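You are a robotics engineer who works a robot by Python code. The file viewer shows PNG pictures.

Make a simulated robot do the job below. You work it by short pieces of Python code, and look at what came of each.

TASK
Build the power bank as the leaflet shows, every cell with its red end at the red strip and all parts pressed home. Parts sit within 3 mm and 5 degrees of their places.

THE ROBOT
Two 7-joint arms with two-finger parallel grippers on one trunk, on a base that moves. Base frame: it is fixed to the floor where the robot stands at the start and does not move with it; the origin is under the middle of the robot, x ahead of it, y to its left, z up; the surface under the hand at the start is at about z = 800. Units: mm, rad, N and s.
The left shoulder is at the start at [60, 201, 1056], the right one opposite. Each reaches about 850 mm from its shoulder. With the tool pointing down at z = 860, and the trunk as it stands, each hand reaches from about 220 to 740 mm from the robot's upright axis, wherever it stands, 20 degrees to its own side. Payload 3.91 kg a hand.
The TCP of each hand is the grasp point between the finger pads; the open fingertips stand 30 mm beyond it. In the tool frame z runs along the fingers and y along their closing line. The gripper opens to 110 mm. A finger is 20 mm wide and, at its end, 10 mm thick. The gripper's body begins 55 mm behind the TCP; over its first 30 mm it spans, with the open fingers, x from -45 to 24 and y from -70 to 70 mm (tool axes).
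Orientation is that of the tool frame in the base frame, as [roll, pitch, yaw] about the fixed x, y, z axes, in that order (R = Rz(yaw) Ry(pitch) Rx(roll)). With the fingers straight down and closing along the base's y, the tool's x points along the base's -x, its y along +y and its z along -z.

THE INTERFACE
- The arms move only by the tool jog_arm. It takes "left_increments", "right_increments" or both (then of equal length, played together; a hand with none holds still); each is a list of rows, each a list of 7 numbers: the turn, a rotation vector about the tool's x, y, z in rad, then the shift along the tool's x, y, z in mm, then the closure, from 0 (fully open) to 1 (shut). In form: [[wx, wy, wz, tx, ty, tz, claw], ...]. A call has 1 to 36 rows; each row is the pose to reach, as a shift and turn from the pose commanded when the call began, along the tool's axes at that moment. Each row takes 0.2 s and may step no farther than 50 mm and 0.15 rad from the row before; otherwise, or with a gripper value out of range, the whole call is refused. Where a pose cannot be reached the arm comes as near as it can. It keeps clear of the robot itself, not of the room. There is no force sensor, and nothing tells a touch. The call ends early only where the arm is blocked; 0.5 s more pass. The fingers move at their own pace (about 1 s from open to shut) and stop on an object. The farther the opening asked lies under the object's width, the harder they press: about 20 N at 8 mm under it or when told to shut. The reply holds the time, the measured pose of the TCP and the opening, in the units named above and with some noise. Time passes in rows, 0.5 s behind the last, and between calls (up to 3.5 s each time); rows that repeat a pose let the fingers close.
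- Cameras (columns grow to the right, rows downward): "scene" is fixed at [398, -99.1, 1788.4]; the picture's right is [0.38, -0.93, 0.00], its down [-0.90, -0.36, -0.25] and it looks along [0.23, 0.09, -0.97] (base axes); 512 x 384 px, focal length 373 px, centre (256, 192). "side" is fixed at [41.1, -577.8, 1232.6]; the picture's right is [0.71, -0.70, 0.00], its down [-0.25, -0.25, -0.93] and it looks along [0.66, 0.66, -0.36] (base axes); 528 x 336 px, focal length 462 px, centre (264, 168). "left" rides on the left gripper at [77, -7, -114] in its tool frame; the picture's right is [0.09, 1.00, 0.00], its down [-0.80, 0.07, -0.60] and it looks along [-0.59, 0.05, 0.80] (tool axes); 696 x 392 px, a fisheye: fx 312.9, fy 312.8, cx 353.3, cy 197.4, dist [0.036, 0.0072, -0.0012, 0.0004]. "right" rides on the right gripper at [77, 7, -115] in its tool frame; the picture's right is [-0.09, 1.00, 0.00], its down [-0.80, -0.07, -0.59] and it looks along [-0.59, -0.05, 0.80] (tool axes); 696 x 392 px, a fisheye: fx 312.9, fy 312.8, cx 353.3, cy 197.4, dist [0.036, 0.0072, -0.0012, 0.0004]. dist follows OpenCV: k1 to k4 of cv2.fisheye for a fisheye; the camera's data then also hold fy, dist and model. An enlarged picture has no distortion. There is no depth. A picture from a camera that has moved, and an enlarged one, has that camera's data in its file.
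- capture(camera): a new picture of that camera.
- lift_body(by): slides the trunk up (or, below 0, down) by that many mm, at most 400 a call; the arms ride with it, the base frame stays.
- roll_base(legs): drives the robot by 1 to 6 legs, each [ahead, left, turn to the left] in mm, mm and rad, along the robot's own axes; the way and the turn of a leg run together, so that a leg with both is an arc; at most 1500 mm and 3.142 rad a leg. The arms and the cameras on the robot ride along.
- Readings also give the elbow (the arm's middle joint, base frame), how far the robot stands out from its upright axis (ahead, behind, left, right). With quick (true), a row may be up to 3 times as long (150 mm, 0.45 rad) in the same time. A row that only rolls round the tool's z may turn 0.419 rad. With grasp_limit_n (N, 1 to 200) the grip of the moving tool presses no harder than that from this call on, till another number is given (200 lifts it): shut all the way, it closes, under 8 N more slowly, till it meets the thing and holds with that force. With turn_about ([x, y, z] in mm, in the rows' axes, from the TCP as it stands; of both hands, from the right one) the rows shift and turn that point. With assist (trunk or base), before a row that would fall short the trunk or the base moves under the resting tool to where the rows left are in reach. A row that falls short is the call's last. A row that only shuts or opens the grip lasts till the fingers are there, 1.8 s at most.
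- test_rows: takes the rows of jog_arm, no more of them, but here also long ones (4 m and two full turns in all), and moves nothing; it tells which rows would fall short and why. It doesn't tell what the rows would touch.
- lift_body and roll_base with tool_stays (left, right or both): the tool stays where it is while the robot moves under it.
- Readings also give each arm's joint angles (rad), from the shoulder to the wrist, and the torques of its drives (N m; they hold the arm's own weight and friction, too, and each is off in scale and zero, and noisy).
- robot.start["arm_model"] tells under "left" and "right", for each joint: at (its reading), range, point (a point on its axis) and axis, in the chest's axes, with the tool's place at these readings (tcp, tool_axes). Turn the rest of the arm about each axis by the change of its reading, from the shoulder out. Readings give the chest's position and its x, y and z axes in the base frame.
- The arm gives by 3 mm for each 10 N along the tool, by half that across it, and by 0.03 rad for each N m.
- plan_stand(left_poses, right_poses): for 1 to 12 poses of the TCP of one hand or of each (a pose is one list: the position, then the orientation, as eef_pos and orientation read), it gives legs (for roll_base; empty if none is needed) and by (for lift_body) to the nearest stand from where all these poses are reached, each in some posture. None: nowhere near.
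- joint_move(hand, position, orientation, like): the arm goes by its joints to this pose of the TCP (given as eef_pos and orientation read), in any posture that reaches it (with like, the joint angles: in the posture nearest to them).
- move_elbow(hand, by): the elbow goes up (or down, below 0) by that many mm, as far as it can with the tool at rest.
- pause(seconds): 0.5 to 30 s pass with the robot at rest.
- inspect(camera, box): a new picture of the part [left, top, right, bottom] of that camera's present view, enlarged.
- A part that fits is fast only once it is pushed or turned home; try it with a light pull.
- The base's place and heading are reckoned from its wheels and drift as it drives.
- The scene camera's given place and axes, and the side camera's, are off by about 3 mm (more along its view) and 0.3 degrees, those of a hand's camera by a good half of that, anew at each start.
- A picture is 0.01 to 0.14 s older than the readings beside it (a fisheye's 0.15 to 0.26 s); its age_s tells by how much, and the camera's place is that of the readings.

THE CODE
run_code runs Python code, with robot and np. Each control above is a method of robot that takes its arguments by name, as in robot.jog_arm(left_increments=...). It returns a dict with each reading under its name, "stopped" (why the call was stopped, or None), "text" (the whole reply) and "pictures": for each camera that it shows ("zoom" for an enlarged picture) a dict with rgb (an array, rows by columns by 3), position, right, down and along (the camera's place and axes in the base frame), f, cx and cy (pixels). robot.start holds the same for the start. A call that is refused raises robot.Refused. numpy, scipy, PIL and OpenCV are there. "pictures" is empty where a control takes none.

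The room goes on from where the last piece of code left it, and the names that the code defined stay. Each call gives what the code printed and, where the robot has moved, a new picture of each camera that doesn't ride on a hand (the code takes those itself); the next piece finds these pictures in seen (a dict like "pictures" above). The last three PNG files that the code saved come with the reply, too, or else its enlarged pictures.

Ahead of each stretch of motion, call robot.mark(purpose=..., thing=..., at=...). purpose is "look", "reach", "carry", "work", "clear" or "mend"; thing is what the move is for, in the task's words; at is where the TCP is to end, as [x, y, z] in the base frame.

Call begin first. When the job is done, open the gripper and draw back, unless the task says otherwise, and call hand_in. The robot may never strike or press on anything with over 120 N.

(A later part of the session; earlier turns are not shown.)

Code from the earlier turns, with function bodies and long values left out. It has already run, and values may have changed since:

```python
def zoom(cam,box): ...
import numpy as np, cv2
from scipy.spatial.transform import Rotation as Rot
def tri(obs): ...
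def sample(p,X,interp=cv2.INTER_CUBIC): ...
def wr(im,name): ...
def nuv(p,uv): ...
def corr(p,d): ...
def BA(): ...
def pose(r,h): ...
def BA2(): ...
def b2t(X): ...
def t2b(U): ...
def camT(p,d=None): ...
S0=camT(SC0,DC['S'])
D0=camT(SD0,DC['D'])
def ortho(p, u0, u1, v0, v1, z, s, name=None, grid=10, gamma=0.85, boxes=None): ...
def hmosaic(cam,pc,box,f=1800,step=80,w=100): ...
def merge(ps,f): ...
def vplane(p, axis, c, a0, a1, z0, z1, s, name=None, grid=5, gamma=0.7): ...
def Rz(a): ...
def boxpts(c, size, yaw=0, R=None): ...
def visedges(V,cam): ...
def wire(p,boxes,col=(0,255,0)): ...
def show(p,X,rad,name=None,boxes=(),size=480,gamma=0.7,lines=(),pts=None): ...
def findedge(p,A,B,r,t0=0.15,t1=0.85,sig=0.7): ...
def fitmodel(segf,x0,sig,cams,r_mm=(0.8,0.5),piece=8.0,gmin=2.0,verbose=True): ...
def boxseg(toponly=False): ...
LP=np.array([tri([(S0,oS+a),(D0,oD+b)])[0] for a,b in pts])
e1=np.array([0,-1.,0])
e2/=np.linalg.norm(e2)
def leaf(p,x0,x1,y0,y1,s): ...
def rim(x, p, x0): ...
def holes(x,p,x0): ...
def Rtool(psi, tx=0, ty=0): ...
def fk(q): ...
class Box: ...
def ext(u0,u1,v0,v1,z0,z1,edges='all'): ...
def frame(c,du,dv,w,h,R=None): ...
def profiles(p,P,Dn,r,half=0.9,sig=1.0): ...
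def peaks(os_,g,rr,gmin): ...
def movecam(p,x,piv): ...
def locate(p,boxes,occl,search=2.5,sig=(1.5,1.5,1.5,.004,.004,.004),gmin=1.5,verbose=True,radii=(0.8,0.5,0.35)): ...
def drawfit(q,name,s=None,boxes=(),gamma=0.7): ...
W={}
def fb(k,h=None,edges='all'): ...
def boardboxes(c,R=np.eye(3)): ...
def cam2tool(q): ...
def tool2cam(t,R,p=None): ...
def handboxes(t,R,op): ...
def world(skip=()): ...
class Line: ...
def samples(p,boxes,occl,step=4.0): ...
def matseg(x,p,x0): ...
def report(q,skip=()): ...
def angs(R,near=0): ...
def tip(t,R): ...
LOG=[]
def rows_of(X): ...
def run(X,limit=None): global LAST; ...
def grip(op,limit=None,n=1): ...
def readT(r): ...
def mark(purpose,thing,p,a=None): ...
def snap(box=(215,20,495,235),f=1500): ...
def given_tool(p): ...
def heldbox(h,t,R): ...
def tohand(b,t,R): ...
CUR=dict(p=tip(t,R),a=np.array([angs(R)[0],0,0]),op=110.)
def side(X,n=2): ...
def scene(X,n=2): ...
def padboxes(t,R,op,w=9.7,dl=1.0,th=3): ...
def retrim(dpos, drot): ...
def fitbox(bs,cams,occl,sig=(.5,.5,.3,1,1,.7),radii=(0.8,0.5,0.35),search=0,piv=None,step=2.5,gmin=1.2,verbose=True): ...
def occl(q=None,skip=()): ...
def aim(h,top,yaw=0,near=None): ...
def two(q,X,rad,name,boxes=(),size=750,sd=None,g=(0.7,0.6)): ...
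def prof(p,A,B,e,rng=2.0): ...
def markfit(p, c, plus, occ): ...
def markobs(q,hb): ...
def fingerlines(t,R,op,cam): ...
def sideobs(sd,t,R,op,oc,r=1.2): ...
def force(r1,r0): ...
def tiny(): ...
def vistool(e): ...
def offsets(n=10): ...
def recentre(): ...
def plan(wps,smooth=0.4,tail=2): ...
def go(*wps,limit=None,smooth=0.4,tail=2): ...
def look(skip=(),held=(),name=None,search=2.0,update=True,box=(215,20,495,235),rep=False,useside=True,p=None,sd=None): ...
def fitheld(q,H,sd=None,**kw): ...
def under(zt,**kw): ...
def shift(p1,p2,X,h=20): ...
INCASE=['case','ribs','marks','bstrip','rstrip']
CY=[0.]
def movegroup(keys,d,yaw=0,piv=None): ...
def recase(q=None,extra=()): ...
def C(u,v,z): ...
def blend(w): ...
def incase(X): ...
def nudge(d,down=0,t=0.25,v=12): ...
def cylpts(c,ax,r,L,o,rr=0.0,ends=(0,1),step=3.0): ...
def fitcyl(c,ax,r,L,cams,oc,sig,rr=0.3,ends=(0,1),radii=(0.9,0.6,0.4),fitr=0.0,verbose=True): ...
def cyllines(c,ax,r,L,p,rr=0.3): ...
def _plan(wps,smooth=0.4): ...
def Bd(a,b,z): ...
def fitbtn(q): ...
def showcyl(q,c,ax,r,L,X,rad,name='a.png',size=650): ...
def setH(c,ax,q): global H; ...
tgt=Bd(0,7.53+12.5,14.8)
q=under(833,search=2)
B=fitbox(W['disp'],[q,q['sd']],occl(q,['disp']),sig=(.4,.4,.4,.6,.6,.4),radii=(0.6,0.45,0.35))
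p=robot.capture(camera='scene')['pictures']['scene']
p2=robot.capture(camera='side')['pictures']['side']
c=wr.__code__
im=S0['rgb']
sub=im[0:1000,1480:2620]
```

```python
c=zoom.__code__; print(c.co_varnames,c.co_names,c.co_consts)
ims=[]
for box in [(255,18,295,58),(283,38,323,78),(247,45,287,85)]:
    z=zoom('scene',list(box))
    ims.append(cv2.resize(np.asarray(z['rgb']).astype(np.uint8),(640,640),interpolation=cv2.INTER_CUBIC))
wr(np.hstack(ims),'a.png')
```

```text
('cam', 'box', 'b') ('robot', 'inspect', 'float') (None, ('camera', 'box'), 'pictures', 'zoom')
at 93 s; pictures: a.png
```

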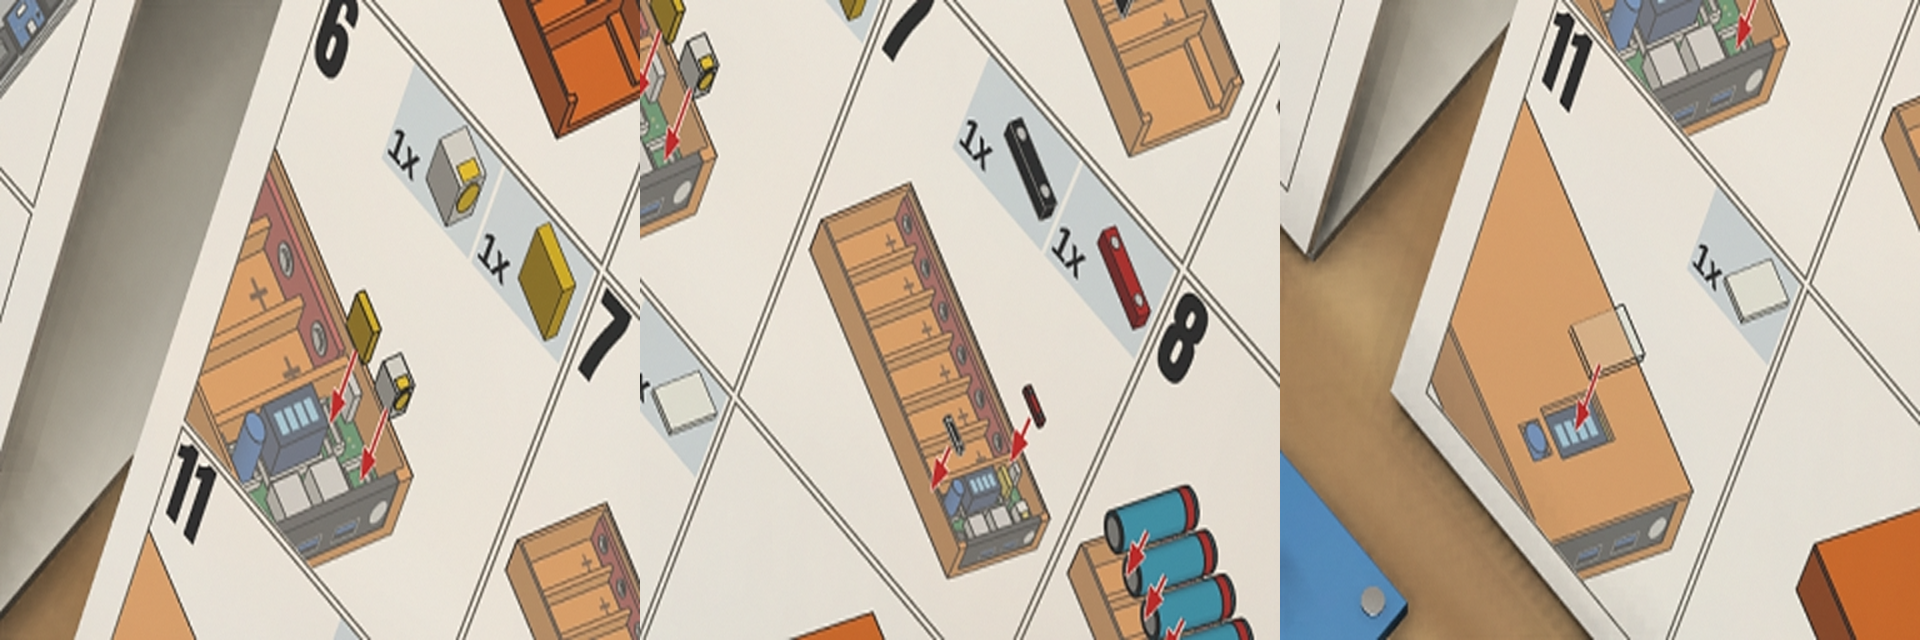

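```python
def sdf(b,P):
    q=(P-b.c)@b.R+np.array([0,0,b.size[2]/2])
    d=np.abs(q)-b.size/2
    return np.linalg.norm(np.maximum(d,0),axis=-1)+np.minimum(d.max(-1),0)
def surf(b,step=1.5):
    n=[max(2,int(s/step)+1) for s in b.size]
    n=[min(k,60) for k in n]
    g=np.stack(np.meshgrid(*[np.linspace(-s/2,s/2,k) for s,k in zip(b.size,n)],indexing='ij'),-1)
    m=np.zeros(g.shape[:3],bool); m[[0,-1]]=1; m[:,[0,-1]]=1; m[:,:,[0,-1]]=1
    return (g[m]-np.array([0,0,b.size[2]/2]))@b.R.T+b.c
def toolof(x):
    R=Rtool(*x[3:6]); return x[:3]-30*R[:,2],R
def clearance(X,skip=(),held=(),sub=3,top=4):
    X=np.vstack([np.r_[CUR['p'],CUR['a'],CUR['op']],X]) if sub>1 else np.atleast_2d(X)
    best={}
    for i in range(len(X)-1 if sub>1 else len(X)):
        for s in (np.arange(1,sub+1)/sub if sub>1 else [0]):
            x=X[i]*(1-s)+X[i+1]*s if sub>1 else X[i]
            t,R=toolof(x)
            hb=handboxes(t,R,max(x[6],CUR['opm'] if len(held) else 0))
            for nm,bs in (('hand',hb),('held',[heldbox(h,t,R) for h in held])):
                if not bs: continue
                P=np.vstack([surf(b,1.2 if b.size.max()<40 else 4) for b in bs])
                P=P[P[:,2]<P[:,2].min()+45]
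                for k,L in W.items():
                    if k in skip or k=='marks': continue
                    for j,b in enumerate(L):
                        if np.linalg.norm((b.c-x[:3])[:2])>np.linalg.norm(b.size[:2])/2+130: continue
                        d=sdf(b,P).min()
                        kk=(nm,k,j)
                        if d<best.get(kk,(1e9,))[0]: best[kk]=(d,i)
    o=sorted(best.items(),key=lambda e:e[1][0])[:top]
    print('clearance:',[(k,round(float(v[0]),1),v[1]) for k,v in o])
t,R=toolof(np.r_[CUR['p'],CUR['a']])
for b in handboxes(t,R,16): print(b.c,b.size)
print(offsets())
for k in ['stands','cell0','rlink','blink','win','pad','lid','board']:
    print(k,[(list(b.c.round(2)),list(b.size.round(2))) for b in W[k]])
```

```text
[ -0.26 -33.07 847.4 ] [20. 10. 24.]
[ -0.26 -30.32 909.4 ] [24.  15.5 65. ]
[ -0.26 -59.07 847.4 ] [20. 10. 24.]
[ -0.26 -61.82 909.4 ] [24.  15.5 65. ]
[  9.74 -46.07 953.4 ] [ 70. 144.  46.]
[[-2.63  1.67 -0.57  0.03 -0.23 -0.23]
 [-2.84  1.42 -0.32  0.04 -0.2  -0.47]
 [-2.93  2.87  0.73  0.09 -0.35 -0.15]
 [-3.29  2.29  0.02  0.09 -0.32 -0.15]
 [-2.81  1.75  0.18  0.11 -0.34 -0.14]
 [-1.8   1.77  1.55 -0.12  0.07  0.04]
 [-2.2   1.84  0.67  0.09  0.    0.37]
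 [-3.75  0.81 -0.36  0.07 -0.4  -0.14]
 [-3.18  1.87  0.4   0.06 -0.4  -0.16]
 [-3.39  1.41  0.97  0.06 -0.36 -0.52]]
stands [([np.float64(129.0), np.float64(0.0), np.float64(806.3)], [np.float64(3.0), np.float64(135.4), np.float64(3.6)]), ([np.float64(121.8), np.float64(0.0), np.float64(806.3)], [np.float64(3.0), np.float64(135.4), np.float64(3.6)]), ([np.float64(125.4), np.float64(66.2), np.float64(806.3)], [np.float64(10.2), np.float64(3.0), np.float64(3.6)]), ([np.float64(125.4), np.float64(-66.2), np.float64(806.3)], [np.float64(10.2), np.float64(3.0), np.float64(3.6)]), ([np.float64(93.95), np.float64(0.0), np.float64(806.3)], [np.float64(3.0), np.float64(135.4), np.float64(3.6)]), ([np.float64(86.75), np.float64(0.0), np.float64(806.3)], [np.float64(3.0), np.float64(135.4), np.float64(3.6)]), ([np.float64(90.35), np.float64(66.2), np.float64(806.3)], [np.float64(10.2), np.float64(3.0), np.float64(3.6)]), ([np.float64(90.35), np.float64(-66.2), np.float64(806.3)], [np.float64(10.2), np.float64(3.0), np.float64(3.6)]), ([np.float64(24.7), np.float64(-200.4), np.float64(807.3)], [np.float64(3.0), np.float64(10.2), np.float64(4.6)]), ([np.float64(-44.7), np.float64(-200.4), np.float64(807.3)], [np.float64(3.0), np.float64(10.2), np.float64(4.6)]), ([np.float64(-10.0), np.float64(-196.8), np.float64(807.3)], [np.float64(72.4), np.float64(3.0), np.float64(4.6)]), ([np.float64(-10.0), np.float64(-204.0), np.float64(807.3)], [np.float64(72.4), np.float64(3.0), np.float64(4.6)])]
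cell0 [([np.float64(195.4), np.float64(203.0), np.float64(821.1)], [np.float64(65.0), np.float64(18.4), np.float64(18.4)])]
rlink [([np.float64(125.45), np.float64(-167.4), np.float64(813.55)], [np.float64(4.4), np.float64(17.9), np.float64(3.3)])]
blink [([np.float64(125.45), np.float64(-207.5), np.float64(813.55)], [np.float64(4.4), np.float64(17.9), np.float64(3.3)])]
win [([np.float64(200.5), np.float64(-195.5), np.float64(812.2)], [np.float64(28.0), np.float64(14.0), np.float64(2.0)])]
pad [([np.float64(200.55), np.float64(-85.1), np.float64(811.2)], [np.float64(74.5), np.float64(120.3), np.float64(0.8)])]
lid [([np.float64(40.11), np.float64(165.4), np.float64(813.75)], [np.float64(170.35), np.float64(80.15), np.float64(2.0)]), ([np.float64(98.22), np.float64(165.4), np.float64(813.76)], [np.float64(14.6), np.float64(28.6), np.float64(0.0)]), ([np.float64(98.23), np.float64(142.37), np.float64(813.76)], [np.float64(10.4), np.float64(10.4), np.float64(0.0)])]
board [([np.float64(-0.27), np.float64(-66.1), np.float64(818.4)], [np.float64(74.7), np.float64(31.0), np.float64(1.6)]), ([np.float64(9.75), np.float64(-74.8), np.float64(825.2)], [np.float64(13.9), np.float64(13.05), np.float64(6.8)]), ([np.float64(-10.29), np.float64(-74.79), np.float64(825.2)], [np.float64(13.9), np.float64(13.05), np.float64(6.8)]), ([np.float64(34.88), np.float64(-55.61), np.float64(829.2)], [np.float64(3.8), np.float64(5.7), np.float64(10.8)]), ([np.float64(-35.42), np.float64(-55.58), np.float64(829.2)], [np.float64(3.8), np.float64(5.7), np.float64(10.8)]), ([np.float64(31.68), np.float64(-75.16), np.float64(821.93)], [np.float64(1.0), np.float64(11.8), np.float64(3.5)]), ([np.float64(20.88), np.float64(-75.15), np.float64(821.93)], [np.float64(1.0), np.float64(11.8), np.float64(3.5)]),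 ([np.float64(26.28), np.float64(-69.76), np.float64(821.93)], [np.float64(11.8), np.float64(1.0), np.float64(3.5)]), ([np.float64(26.27), np.float64(-80.56), np.float64(821.93)], [np.float64(11.8), np.float64(1.0), np.float64(3.5)]), ([np.float64(25.68), np.float64(-58.58), np.float64(821.93)], [np.float64(1.0), np.float64(13.8), np.float64(3.5)]), ([np.float64(19.88), np.float64(-58.57), np.float64(821.93)], [np.float64(1.0), np.float64(13.8), np.float64(3.5)]), ([np.float64(22.79), np.float64(-52.18), np.float64(821.93)], [np.float64(6.8), np.float64(1.0), np.float64(3.5)]), ([np.float64(22.78), np.float64(-64.98), np.float64(821.93)], [np.float64(6.8), np.float64(1.0), np.float64(3.5)]), ([np.float64(13.63), np.float64(-58.57), np.float64(821.93)], [np.float64(1.0), np.float64(14.8), np.float64(3.5)]), ([np.float64(-14.17), np.float64(-58.56), np.float64(821.93)], [np.float64(1.0), np.float64(14.8), np.float64(3.5)]), ([np.float64(-0.26), np.float64(-51.67), np.float64(821.93)], [np.float64(28.8), np.float64(1.0), np.float64(3.5)]), ([np.float64(-0.27), np.float64(-65.47), np.float64(821.93)], [np.float64(28.8), np.float64(1.0), np.float64(3.5)]), ([np.float64(-17.92), np.float64(-58.56), np.float64(821.93)], [np.float64(1.0), np.float64(11.8), np.float64(3.5)]), ([np.float64(-28.72), np.float64(-58.56), np.float64(821.93)], [np.float64(1.0), np.float64(11.8), np.float64(3.5)]), ([np.float64(-23.31), np.float64(-53.16), np.float64(821.93)], [np.float64(11.8), np.float64(1.0), np.float64(3.5)]), ([np.float64(-23.32), np.float64(-63.96), np.float64(821.93)], [np.float64(11.8), np.float64(1.0), np.float64(3.5)]), ([np.float64(-26.27), np.float64(-75.09), np.float64(822.4)], [np.float64(8.0), np.float64(8.0), np.float64(4.0)])]
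at 93 s; pictures: none, as the robot has not moved
```

```python
np.set_printoptions(precision=2,suppress=True,legacy='1.25')
recentre(); print(CUR)
lp=W['lamp'][0].c
X=plan([dict(dz=27,v=70),dict(p=[lp[0]-22,lp[1]-22,856],a=[-36,0,0],op=22),dict(p=[lp[0],lp[1],832],a=[-38.6,0,0],v=110),dict(p=[lp[0],lp[1],819],v=50)])
print(len(X)); clearance(X[3:],sub=1)
mark('reach','lamp',[lp[0],lp[1],810.3],[-38.6,0,0])
r=run(X,limit=8)
q=look(skip=['lamp'],rep=True)
B=fitbox(W['lamp'],[q,q['sd']],occl(q,['lamp']),sig=(0.7,0.7,0.1,0.05,0.05,3),search=1.5)
two(q,lp,16,'a.png',boxes=B)
```

```text
{'p': array([ -0.26, -46.1 , 823.33]), 'a': array([ 0., -0.,  0.]), 'op': 16.0, 'opm': 16.1}
14
Traceback (most recent call last):
  File "code94", line 5, in <module>
    print(len(X)); clearance(X[3:],sub=1)
                   ~~~~~~~~~^^^^^^^^^^^^^
  File "code93", line 28, in clearance
    if np.linalg.norm((b.c-x[:3])[:2])>np.linalg.norm(b.size[:2])/2+130: continue
                       ^^^
AttributeError: 'Line' object has no attribute 'c'
at 93 s; pictures: none, as the robot has not moved
```

```python
def clearance(X,skip=(),held=(),sub=3,top=4,op=None):
    X=np.atleast_2d(X)
    S=[(0,X[0])]+[(i+1,X[i]*(1-s)+X[i+1]*s) for i in range(len(X)-1) for s in np.arange(1,sub+1)/sub]
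    best={}
    for i,x in S:
        t,R=toolof(x)
        hb=handboxes(t,R,x[6] if op is None else op)
        for nm,bs in (('hand',hb),('held',[heldbox(h,t,R) for h in held])):
            if not bs: continue
            P=np.vstack([surf(b,1.2 if b.size.max()<40 else 3) for b in bs])
            P=P[P[:,2]<P[:,2].min()+45]
            for k,L in W.items():
                if k in skip or k=='marks': continue
                for j,b in enumerate(L):
                    if not hasattr(b,'c') or not hasattr(b,'size'): continue
                    if np.linalg.norm((b.c-x[:3])[:2])>np.linalg.norm(b.size[:2])/2+130: continue
                    d=sdf(b,P).min(); kk=(nm,k,j)
                    if d<best.get(kk,(1e9,))[0]: best[kk]=(d,i)
    o=sorted(best.items(),key=lambda e:e[1][0])[:top]
    print('clearance:',[(k,round(float(v[0]),1),v[1]) for k,v in o])
    return o[0][1][0]
print(X[:,:4])
d=clearance(X[2:])
assert d>3
mark('reach','lamp',[lp[0],lp[1],810.3],[-38.6,0,0])
r=run(X,limit=8)
q=look(skip=['lamp'],rep=True)
B=fitbox(W['lamp'],[q,q['sd']],occl(q,['lamp']),sig=(0.7,0.7,0.1,0.05,0.05,3),search=1.5)
two(q,lp,16,'a.png',boxes=B)
```

```text
[[ -0.26 -46.1  826.74   0.  ]
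 [ -0.26 -46.1  836.63   0.  ]
 [  5.2  -40.64 847.01  -1.84]
 [ 21.67 -24.15 851.49  -7.4 ]
 [ 44.23  -1.57 852.7  -15.02]
 [ 66.82  21.03 853.9  -22.64]
 [ 89.2   43.43 854.85 -30.15]
 [107.68  61.92 850.78 -35.42]
 [120.55  74.79 840.19 -37.67]
 [127.16  81.4  828.85 -38.45]
 [128.39  82.63 821.43 -38.6 ]
 [128.39  82.63 819.   -38.6 ]
 [128.39  82.63 819.   -38.6 ]
 [128.39  82.63 819.   -38.6 ]]
clearance: [(('hand', 'lamp', 0), 9.0, 9), (('hand', 'stands', 0), 12.7, 9), (('hand', 'stands', 1), 12.7, 9), (('hand', 'stands', 2), 12.7, 9)]
14 rows, t=96.9 stopped: None | aim [128.39  82.63 819.  ] [-38.6   0.    0. ] | read [130.05  81.04 818.7 ] [-38.51   0.55  -0.23] open 22.5 chest z 1056.3 torq [-5.18, -16.22, 1.12, -5.38, 0.05, 0.12, 0.05]
edges 103 med 0.04 | side dz 0.90 per line [(0, 0.65), (1, 0.5), (2, 0.3), (3, 0.95)]
SEEN tip [128.09  82.97 817.04] ang [-38.31   0.38   0.15] | minus aim [-0.3   0.34 -1.96] [0.29 0.38 0.15] | minus cmd [-3.32  2.28 -0.58]
lid(34) [ 0.01 -0.01]; stands(68) [-0.    0.04]
fit n [27, 10] med 0.08 moved [-0.13  0.14 -0.05 -0.   -0.01  0.64] -> top [128.26  82.77 812.7 ] rpy [-0.01 -0.01 52.04]
at 97 s; pictures: scene, side, a.png
```

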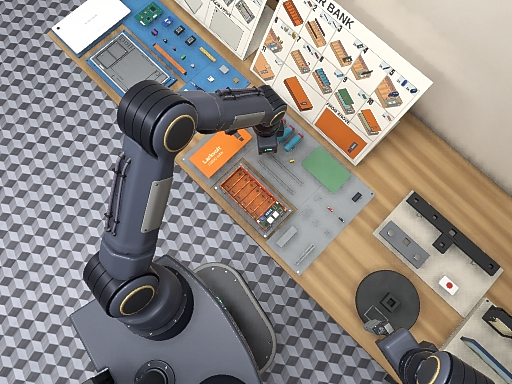

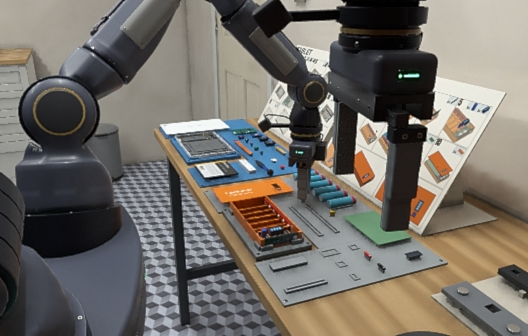

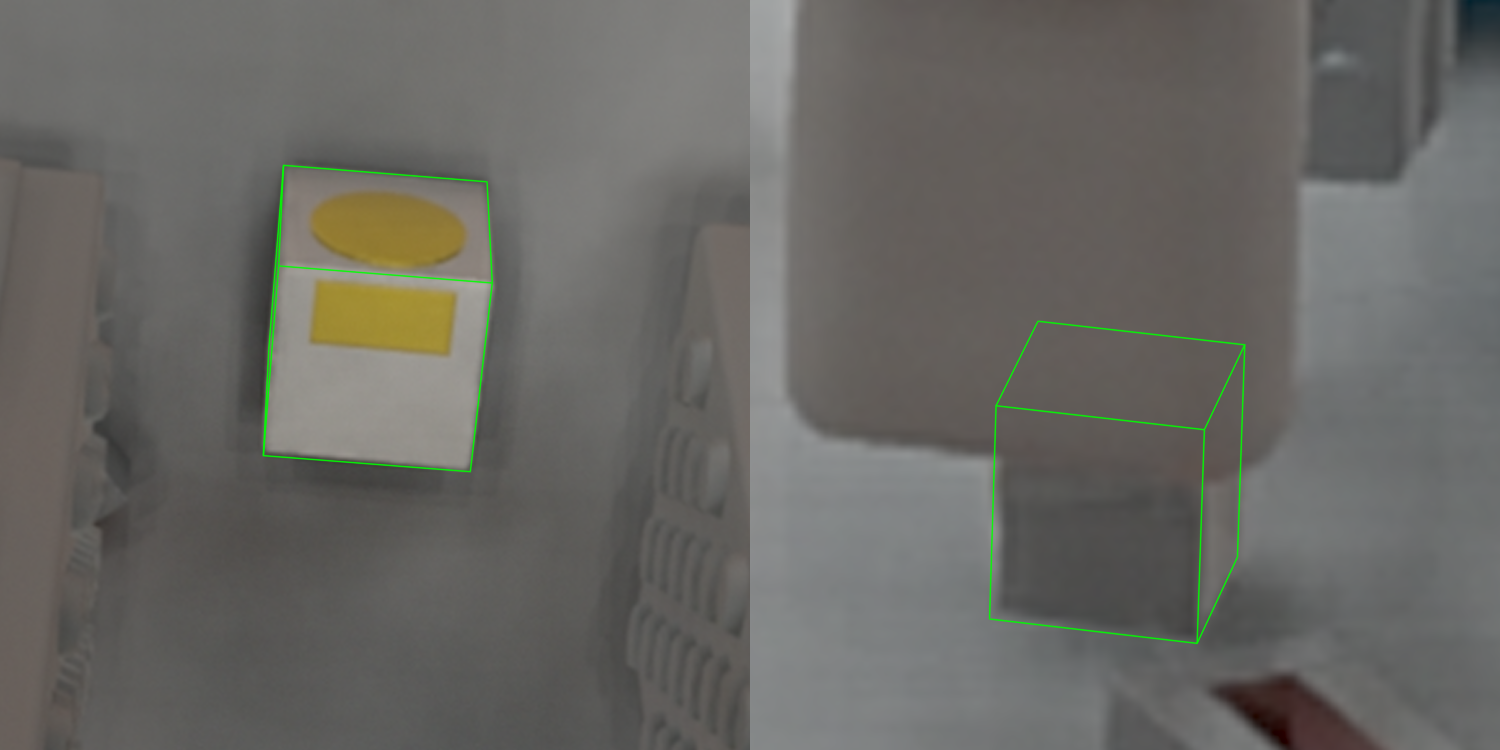

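```python
print(LOG[-1].keys())
for e in LOG[-45:]:
    if e.get('vis') is not None:
        try:
            rd=e['read']; v=e['vis']
            print(np.round(v,2) if not isinstance(v,tuple) else (tip(*v), angs(v[1])), '| vis-read', (v[:3] if not isinstance(v,tuple) else tip(*v))-tip(*rd))
        except Exception as ex: print('err',ex, type(e['read']), type(e['vis'])); break
```

```text
dict_keys(['cmd', 'read', 'r', 'vis'])
(array([119.16,  93.68, 946.58]), array([-175.36,   36.51,    2.2 ])) | vis-read [ -7.5   94.36 121.28]
(array([116.41,  94.78, 935.58]), array([-175.79,   36.07,    2.91])) | vis-read [ -9.83  95.85 119.78]
(array([117.82,  93.49, 935.96]), array([-175.75,   36.13,    2.84])) | vis-read [ -8.98  94.08 119.96]
(array([ 25.45, 111.66, 963.61]), array([-176.38,   36.03,    3.62])) | vis-read [-11.11  95.33 120.81]
(array([ 36.38, 109.86, 960.06]), array([-173.3 ,   35.78,   -0.64])) | vis-read [ -0.48  94.5  119.77]
(array([ 35.75, 109.74, 955.94]), array([-173.34,   35.7 ,   -0.57])) | vis-read [ -2.5   93.93 120.25]
(array([ -87.86, -135.94,  944.69]), array([-83.63,  -4.24,  36.77])) | vis-read [-79.54  10.38 120.69]
(array([ -87.78, -134.42,  935.74]), array([-83.73,  -4.39,  36.91])) | vis-read [-80.15  10.17 118.24]
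(array([ -88.36, -135.2 ,  934.68]), array([-83.63,  -4.26,  37.36])) | vis-read [-80.41  10.71 118.47]
(array([-77.69, -62.83, 963.91]), array([-83.45,  -3.24,  36.14])) | vis-read [-79.36  12.14 121.01]
(array([-75.31, -69.58, 959.87]), array([-83.87,  -5.37,  36.37])) | vis-read [-78.04   6.69 119.15]
(array([-75.27, -70.05, 942.72]), array([-83.85,  -5.41,  36.31])) | vis-read [-77.58   6.3  119.8 ]
(array([-75.4 , -69.  , 942.37]), array([-83.89,  -5.22,  36.38])) | vis-read [-77.76   7.22 119.35]
(array([ -87.16, -191.76,  945.97]), array([-83.58,  -3.59,  36.56])) | vis-read [-79.14  11.19 119.57]
(array([ -87.93, -190.02,  935.03]), array([-83.57,  -3.59,  36.78])) | vis-read [-79.56  11.14 118.73]
(array([-75.55, -73.62, 967.01]), array([-83.5 ,  -3.86,  36.43])) | vis-read [-79.15  10.71 118.81]
(array([-77.52, -73.13, 965.89]), array([-83.49,  -3.85,  36.44])) | vis-read [-78.94  11.68 118.99]
(array([-76.97, -73.2 , 961.73]), array([-83.48,  -3.79,  36.56])) | vis-read [-79.76  10.5  119.33]
(array([-76.83, -73.98, 948.31]), array([-83.52,  -3.88,  36.31])) | vis-read [-79.03  10.39 120.61]
(array([ -21.46, -156.13,  947.02]), array([-83.63,  -3.89,  36.47])) | vis-read [-78.25   9.97 118.82]
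(array([ -22.67, -156.59,  935.6 ]), array([-83.6 ,  -3.88,  36.7 ])) | vis-read [-79.55  10.33 119.4 ]
(array([-100.41,  -47.62,  958.1 ]), array([-83.57,  -3.92,  36.38])) | vis-read [-78.54  11.57 119.7 ]
(array([-100.91,  -49.08,  955.7 ]), array([-83.57,  -3.88,  36.39])) | vis-read [-77.93  11.34 120.  ]
(array([-100.4 ,  -49.7 ,  951.96]), array([-83.55,  -3.91,  36.38])) | vis-read [-78.17  10.19 118.66]
(array([  33.99, -106.36,  946.88]), array([-77.54,  -7.  ,  35.71])) | vis-read [-76.13   4.57 119.68]
(array([  34.38, -106.98,  934.62]), array([-77.06,  -7.31,  35.32])) | vis-read [-75.36   4.04 120.82]
(array([-76.88, -49.93, 956.1 ]), array([-83.69,  -3.61,  35.89])) | vis-read [-77.72  10.38 119.1 ]
(array([-76.24, -48.32, 955.25]), array([-83.7 ,  -3.6 ,  35.91])) | vis-read [-76.85  10.75 120.14]
(array([-77.41, -48.64, 950.15]), array([-83.66,  -3.58,  36.27])) | vis-read [-78.28  11.05 118.45]
(array([ 63.48, 142.51, 937.66]), array([-128.97,   22.25,   29.51])) | vis-read [-66.57  61.47 118.96]
at 97 s; pictures: none, as the robot has not moved
```

```python
for e in LOG[-45:]:
    if e.get('vis') is not None:
        v=vistool(e); rd=e['read']
        print(tip(*v), angs(v[1]), '| vis-read', tip(*v)-tip(*rd))
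```

```text
[125.36  -1.26 826.19] [-90.08   0.91  -0.11] | vis-read [-1.3  -0.57  0.88]
[124.34   1.18 814.79] [-90.01   0.09   0.35] | vis-read [-1.89  2.25 -1.01]
[125.59  -0.3  815.22] [-90.01   0.17   0.29] | vis-read [-1.21  0.29 -0.78]
[ 35.14  18.22 842.87] [-90.06  -0.83   0.42] | vis-read [-1.42  1.89  0.06]
[ 35.48  17.18 838.9 ] [-90.1    4.42   0.59] | vis-read [-1.38  1.82 -1.4 ]
[ 35.02  17.28 834.7 ] [-90.09   4.34   0.66] | vis-read [-3.23  1.46 -1.  ]
[ -10.27 -144.6   824.76] [-0.02 -0.53 -0.41] | vis-read [-1.94  1.72  0.76]
[  -9.94 -142.73  815.97] [-0.11 -0.74 -0.54] | vis-read [-2.31  1.86 -1.53]
[  -9.26 -144.11  815.37] [-0.07 -0.55 -1.  ] | vis-read [-1.31  1.8  -0.83]
[ -1.14 -73.72 843.21] [0.17 0.58 0.21] | vis-read [-2.8   1.25  0.31]
[  0.59 -75.1  839.71] [-0.18 -1.8   0.01] | vis-read [-2.13  1.16 -1.01]
[  0.46 -75.44 822.49] [-0.16 -1.84  0.07] | vis-read [-1.86  0.91 -0.42]
[  0.59 -74.9  822.18] [-0.2  -1.66  0.  ] | vis-read [-1.78  1.32 -0.84]
[  -9.76 -201.94  825.73] [ 0.03  0.15 -0.2 ] | vis-read [-1.73  1.   -0.67]
[  -9.95 -200.3   815.03] [ 0.03  0.15 -0.42] | vis-read [-1.58  0.86 -1.27]
[  1.4  -83.09 846.67] [ 0.11 -0.07 -0.07] | vis-read [-2.19  1.24 -1.53]
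[ -0.52 -82.64 845.56] [ 0.11 -0.06 -0.09] | vis-read [-1.93  2.17 -1.34]
[  0.38 -82.92 841.52] [ 0.12  0.01 -0.21] | vis-read [-2.41  0.77 -0.88]
[ -0.2  -83.34 827.85] [ 0.1  -0.1   0.05] | vis-read [-2.4   1.03  0.15]
[  55.53 -165.48  826.72] [ 0.   -0.18 -0.1 ] | vis-read [-1.26  0.62 -1.48]
[  54.94 -166.1   815.55] [ 0.01 -0.16 -0.34] | vis-read [-1.94  0.82 -0.65]
[-23.62 -56.9  837.72] [ 0.06 -0.17 -0.02] | vis-read [-1.76  2.29 -0.68]
[-24.1  -58.44 835.32] [ 0.06 -0.14 -0.03] | vis-read [-1.12  1.97 -0.38]
[-23.62 -59.   831.58] [ 0.07 -0.16 -0.02] | vis-read [-1.4   0.89 -1.72]
[ 109.5  -110.18  826.21] [4.98 0.29 0.21] | vis-read [-0.61  0.75 -0.99]
[ 108.89 -110.01  813.62] [5.41 0.23 0.54] | vis-read [-0.85  1.02 -0.18]
[ -1.23 -59.68 835.19] [-0.01  0.07  0.47] | vis-read [-2.08  0.64 -1.82]
[ -0.56 -58.09 834.35] [-0.02  0.07  0.46] | vis-read [-1.17  0.98 -0.76]
[ -0.79 -58.66 829.61] [-0.01  0.11  0.1 ] | vis-read [-1.65  1.03 -2.09]
[128.09  82.97 817.04] [-38.31   0.38   0.15] | vis-read [-1.97  1.94 -1.66]
at 97 s; pictures: none, as the robot has not moved
```

```python
W['lamp']=B
go(dict(dz=-7.0,v=25),smooth=0.2)
q=look(skip=['lamp'],rep=True)
B=fitbox(W['lamp'],[q,q['sd']],occl(q,['lamp']),sig=(0.7,0.7,0.1,0.05,0.05,3),search=1.5)
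h=tohand(B[0],*q['tool']); print('in hand',h.c, Rot.from_matrix(h.R).as_euler('xyz',degrees=True))
two(q,lp,16,'a.png',boxes=B+handboxes(*q['tool'],CUR['opm'])[:4:2])
```

```text
5 rows, t=98.0 stopped: None | aim [128.09  82.97 810.04] [-38.31   0.38   0.15] | read [131.08  80.38 811.4 ] [-38.51   0.55  -0.23] open 22.5 chest z 1056.3 torq [-4.69, -16.8, 0.82, -4.67, 0.04, 0.04, 0.05]
edges 94 med 0.03 | side dz 0.55 per line [(0, 0.6), (1, 0.35), (2, 0.35), (3, 0.55)]
SEEN tip [129.02  82.44 810.33] ang [-38.31   0.39   0.1 ] | minus aim [ 0.94 -0.53  0.28] [-0.01  0.01 -0.06] | minus cmd [-2.41  1.76 -0.3 ]
lid(33) [ 0.01 -0.01]; stands(61) [-0.01  0.04]
fit n [27] med 0.04 moved [-0.07  0.03 -0.02  0.   -0.01 -0.25] -> top [128.19  82.8  812.68] rpy [-0.02 -0.02 51.78]
in hand [ 0.88 -0.25 27.65] [179.89   0.4   89.91]
at 98 s; pictures: scene, side, a.png
```

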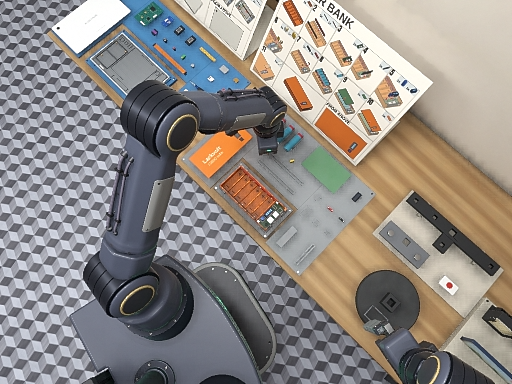

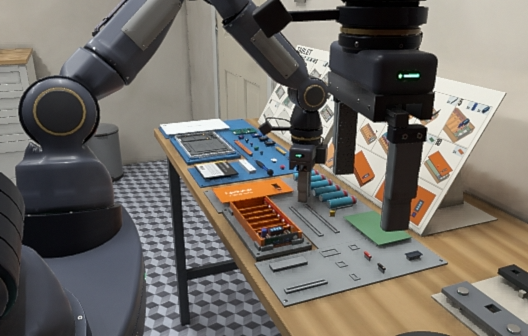

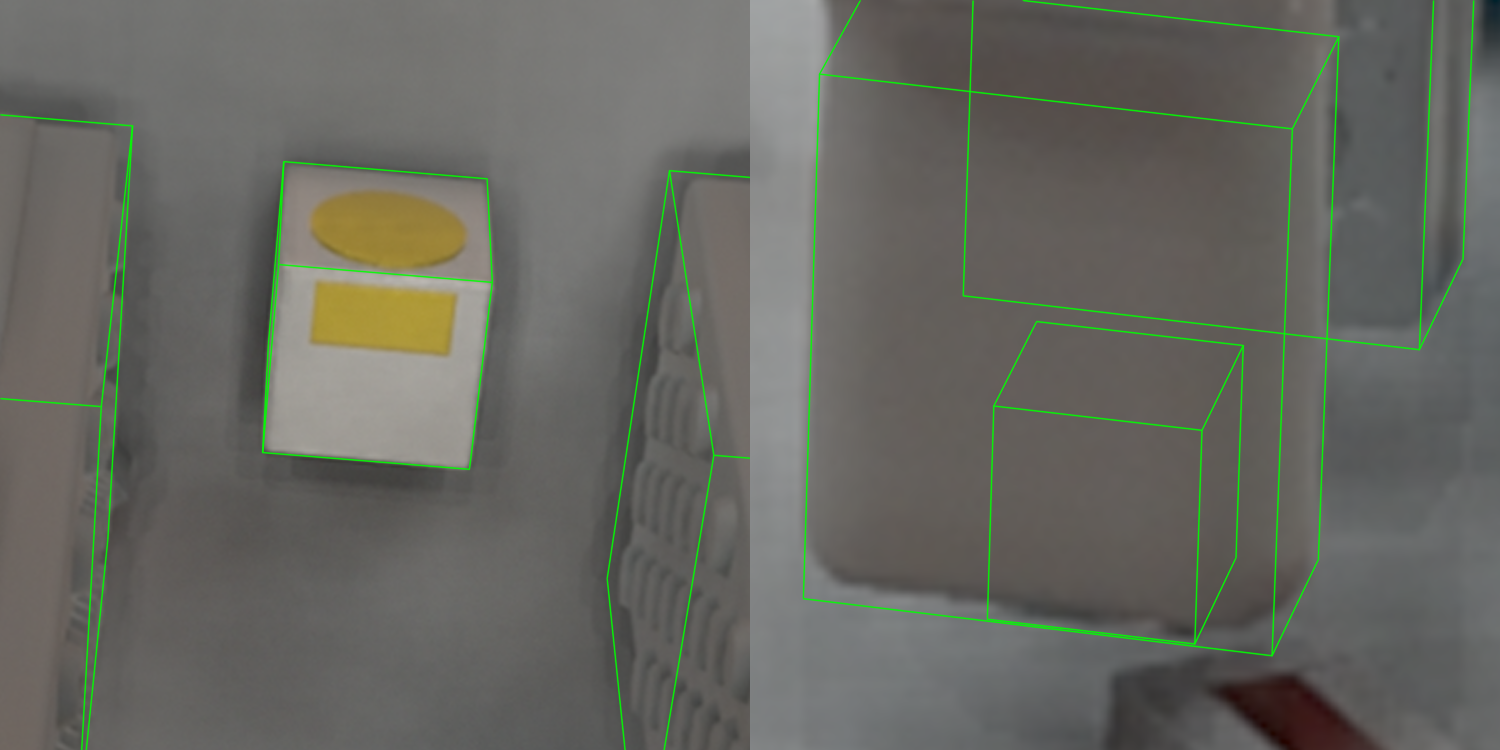

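```python
W['lamp']=B
x=np.r_[CUR['p']+[0,0,-0.4],CUR['a'],CUR['op']]
run(np.array([x,np.r_[x[:6],0]]),limit=8)
q=look(skip=['lamp'],rep=True)
B=fitbox(W['lamp'],[q,q['sd']],occl(q,['lamp']),sig=(0.7,0.7,0.1,2,2,3),search=1.0)
H=tohand(B[0],*q['tool']); print('in hand',H.c, Rot.from_matrix(H.R).as_euler('xyz',degrees=True))
two(q,lp,16,'a.png',boxes=B)
```

```text
2 rows, t=99.5 stopped: None | aim [129.02  82.44 809.93] [-38.31   0.39   0.1 ] | read [130.29  80.72 810.9 ] [-38.39   0.61   0.06] open 8.6 chest z 1056.3 torq [-4.77, -16.04, 0.95, -5.15, 0.04, 0.08, 0.01]
edges 103 med 0.04 | side dz 0.95 per line [(0, 0.6), (2, -1.8), (3, 1.0)]
SEEN tip [128.19  82.79 809.9 ] ang [-38.32   0.49   0.25] | minus aim [-0.83  0.35 -0.03] [-0.01  0.11  0.16] | minus cmd [-3.24  2.11 -0.33]
lid(33) [ 0.01 -0.01]; stands(70) [-0.01  0.03]
fit n [9, 4] med 0.04 moved [ 0.51  0.81  0.03 -1.4  -0.45 -0.79] -> top [128.7   83.61 812.72] rpy [-1.25  0.79 50.98]
in hand [ 0.12  0.94 27.18] [178.51  -0.3   90.7 ]
at 100 s; pictures: scene, side, a.png
```

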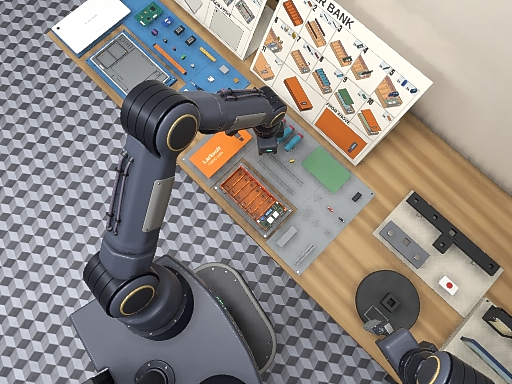

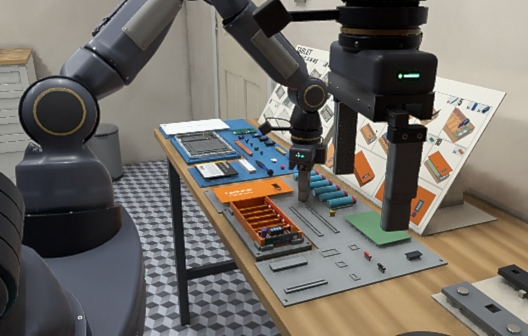

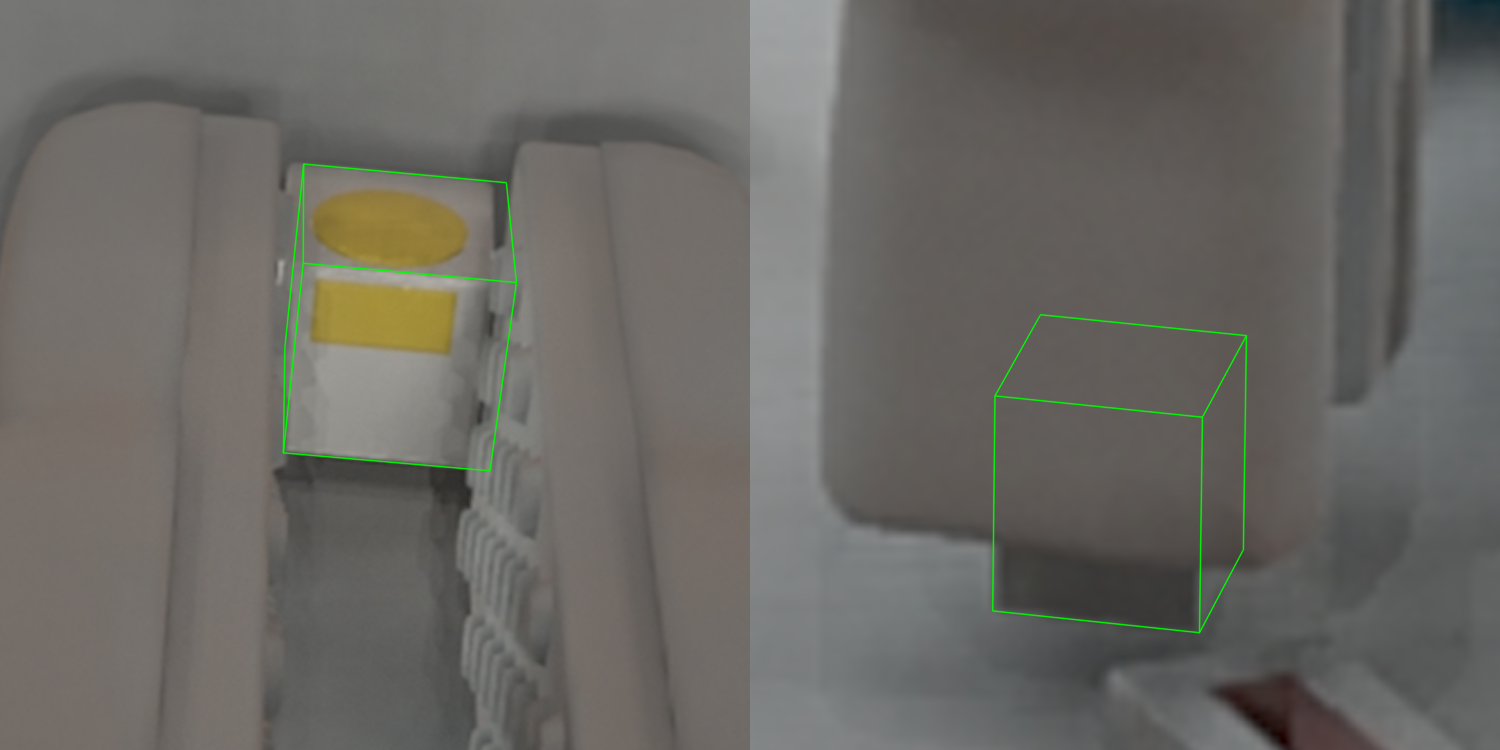

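```python
c=Box.__init__.__code__; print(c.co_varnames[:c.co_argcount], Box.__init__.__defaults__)
L=W['lamp'][0]
H=tohand(L,*q['tool']); print(H.c, Rot.from_matrix(H.R).as_euler('xyz',degrees=True))
# yellow patch in lamp frame from picture: rectify top face
def topview(p,b,s=40,rad=7):
    g=np.arange(-rad,rad,1/s); xx,yy=np.meshgrid(g,g)
    P=b.c+xx[...,None]*b.R[:,0]+yy[...,None]*b.R[:,1]
    return sample(p,P),g
im,g=topview(q,L)
yel=(im[...,0]+im[...,1])/2-im[...,2]
print(im.shape)
m=(np.abs(g)[:,None]<4.4)&(np.abs(g)[None]<4.4)
thr=(yel[m].max()*0.9+np.median(yel[m]))/2
mk=(yel>thr)&m
ys,xs=np.nonzero(mk); print(g[xs].mean(),g[ys].mean(),np.percentile(g[xs],[1,99]),np.percentile(g[ys],[1,99]))
wr(im,'a.png')
```

```text
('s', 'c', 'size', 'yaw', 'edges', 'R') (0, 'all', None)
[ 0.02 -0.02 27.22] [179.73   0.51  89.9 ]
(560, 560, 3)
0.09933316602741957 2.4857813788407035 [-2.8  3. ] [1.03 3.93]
at 100 s; pictures: a.png
```

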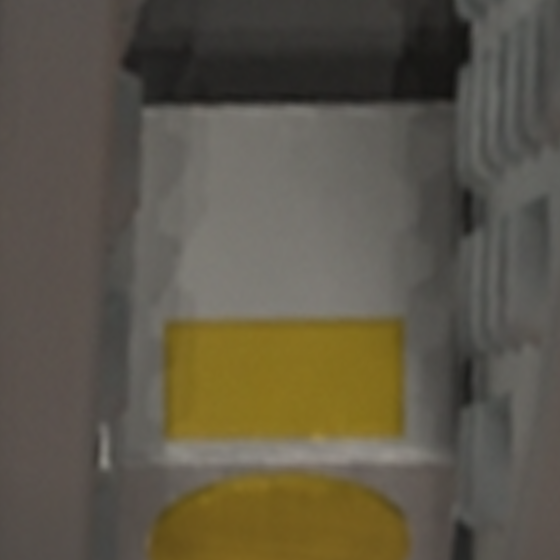

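```python
L=Box(L.c+0.1*L.R[:,0],L.size,R=L.R)
PATCH=Box(L.c+2.5*L.R[:,1]+[0,0,0.02],(6,3,0.01),R=L.R,edges='top')
H=tohand(L,*q['tool']); HP=tohand(PATCH,*q['tool'])
del W['lamp']
recase()
TL=Bd(26.55,-9.05,828.4); print(TL)
recentre()
p,a=aim(H,[TL[0],TL[1],845.0],180,near=90); print(p,a,CUR)
a=[a[0],a[1],a[2]]
X=plan([dict(dz=25,v=70),dict(p=[100,30,856],a=[0,0,0]),dict(p=[p[0]+4,p[1]+6,854],a=a),dict(p=p,v=45)])
print(len(X)); print(X[:,:6])
clearance(X,held=[H],op=9)
print(robot.test_rows(left_increments=rows_of(X).tolist() if hasattr(rows_of(X),'tolist') else rows_of(X))['text'][:400])
```

```text
case at [-0.33 -0.49] yaw -0.02 moved [-0.04 -0.04]
[  26.25  -75.19 1646.8 ]
[ 26.36 -75.19 842.22] [89.9   0.51  0.27] {'p': array([128.22,  82.48, 810.33]), 'a': array([-38.57,   0.19,  -0.14]), 'op': 0.0, 'opm': 8.6}
24
[[128.22  82.48 813.79 -38.57   0.19  -0.14]
 [128.18  82.4  823.79 -38.51   0.19  -0.14]
 [126.3   78.91 834.23 -35.95   0.18  -0.13]
 [121.68  70.32 840.12 -29.63   0.15  -0.11]
 [116.    59.76 844.28 -21.88   0.11  -0.08]
 [110.33  49.21 848.43 -14.12   0.07  -0.05]
 [104.65  38.68 852.54  -6.36   0.03  -0.02]
 [ 98.86  28.81 855.21   1.39   0.02   0.  ]
 [ 92.91  19.91 855.8    9.15   0.05   0.03]
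 [ 86.91  11.35 855.62  16.9    0.1    0.05]
 [ 80.9    2.8  855.45  24.66   0.14   0.07]
 [ 74.89  -5.76 855.28  32.41   0.18   0.1 ]
 [ 68.88 -14.32 855.11  40.17   0.23   0.12]
 [ 62.87 -22.87 854.93  47.92   0.27   0.14]
 [ 56.87 -31.43 854.76  55.68   0.32   0.17]
 [ 50.86 -39.99 854.59  63.43   0.36   0.19]
 [ 44.85 -48.54 854.42  71.19   0.4    0.22]
 [ 38.84 -57.1  854.24  78.94   0.45   0.24]
 [ 33.15 -65.22 853.41  85.99   0.49   0.26]
 [ 29.04 -71.18 849.3   89.54   0.51   0.27]
 [ 27.   -74.22 844.12  89.9    0.51   0.27]
 [ 26.36 -75.19 842.22  89.9    0.51   0.27]
 [ 26.36 -75.19 842.22  89.9    0.51   0.27]
 [ 26.36 -75.19 842.22  89.9    0.51   0.27]]
clearance: [(('held', 'plate', 0), 3.3, 21), (('held', 'case', 4), 3.7, 21), (('held', 'case', 0), 7.2, 21), (('hand', 'stands', 0), 7.6, 0)]
every row is in reach
at 100 s; pictures: scene, side, 867_zoom.png, 868_zoom.png, 869_zoom.png
```

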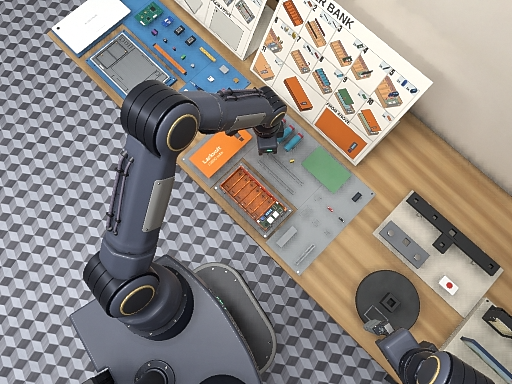

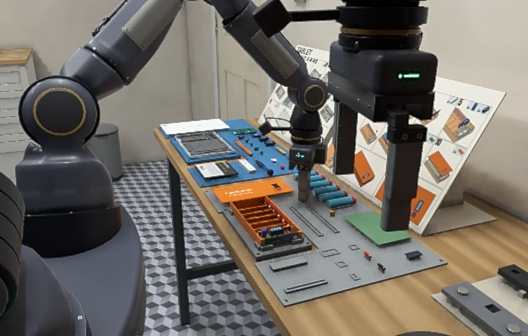

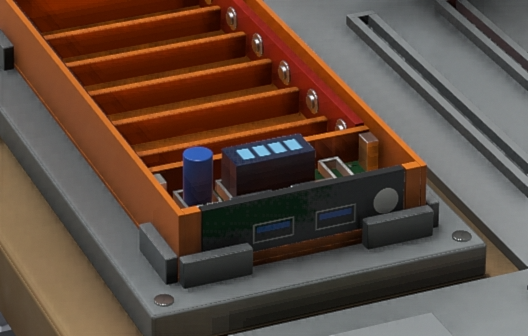

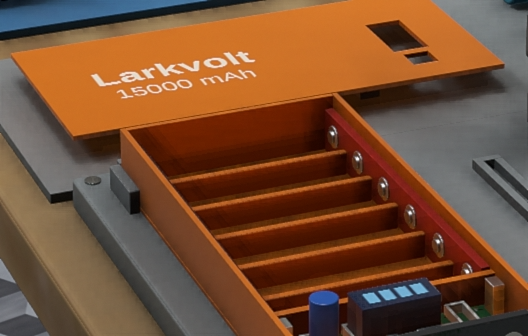

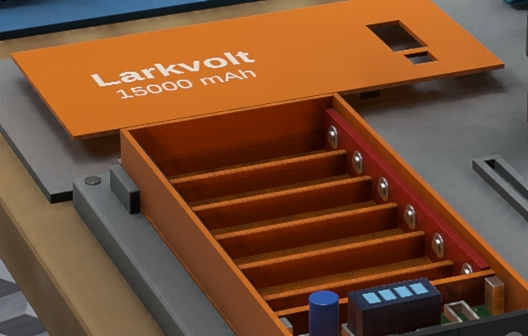

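```python
TL=Bd(26.55,-9.05,10)
mark('carry','lamp',[p[0],p[1],833.7],a)
run(X)
OUT=[k for k in W if k not in INCASE]
q=look(held=[H],rep=True)
Bp=fitbox([heldbox(HP,*q['tool'])],[q],occl(q),sig=(0.5,0.5,0.05,0.1,0.1,1.5),radii=(0.5,0.35),step=1.0)
hb=heldbox(H,*q['tool']); print('lamp top',hb.c,'target',TL,Rot.from_matrix(hb.R).as_euler('xyz',degrees=True))
two(q,TL+[0,0,3],22,'a.png',boxes=[hb]+Bp+W['board'][5:9]+W['plate'])
```

```text
24 rows, t=104.6 stopped: None | aim [ 26.36 -75.19 842.22] [89.9   0.51  0.27] | read [ 27.47 -77.9  843.6 ] [89.79  0.09  0.23] open 8.6 chest z 1056.3 torq [-4.08, -12.12, -1.15, -4.21, -0.02, 0.03, -0.01]
edges 277 med 0.06 | side dz 0.00 per line [(0, -1.8), (1, -0.3), (2, 0.35), (3, 0.0)]
SEEN tip [ 25.92 -76.   842.53] ang [89.97 -0.24  0.01] | minus aim [-0.44 -0.82  0.31] [ 0.07 -0.76 -0.26] | minus cmd [-3.48  0.77 -0.1 ]
mat(22) [-0.21 -0.02]; case(42) [-0.03  0.07]; marks(8) [ 0.06 -0.01]; stands(69) [-0.    0.15]; bstrip(7) [0.06 0.23]; board(40) [ 0.06 -0.05]; plate(28) [ 0.19 -0.02]; nests(56) [-0.05 -0.03]; disp(5) [0.1  0.17]
fit n [12] med 0.01 moved [ 0.04  0.   -0.   -0.    0.   -0.19] -> top [ 25.88 -78.52 845.32] rpy [ -0.26  -0.76 179.88]
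lamp top [ 25.84 -76.02 845.31] target [ 26.25 -75.19 828.4 ] [  -0.27   -0.75 -179.93]
at 105 s; pictures: scene, side, a.png
```

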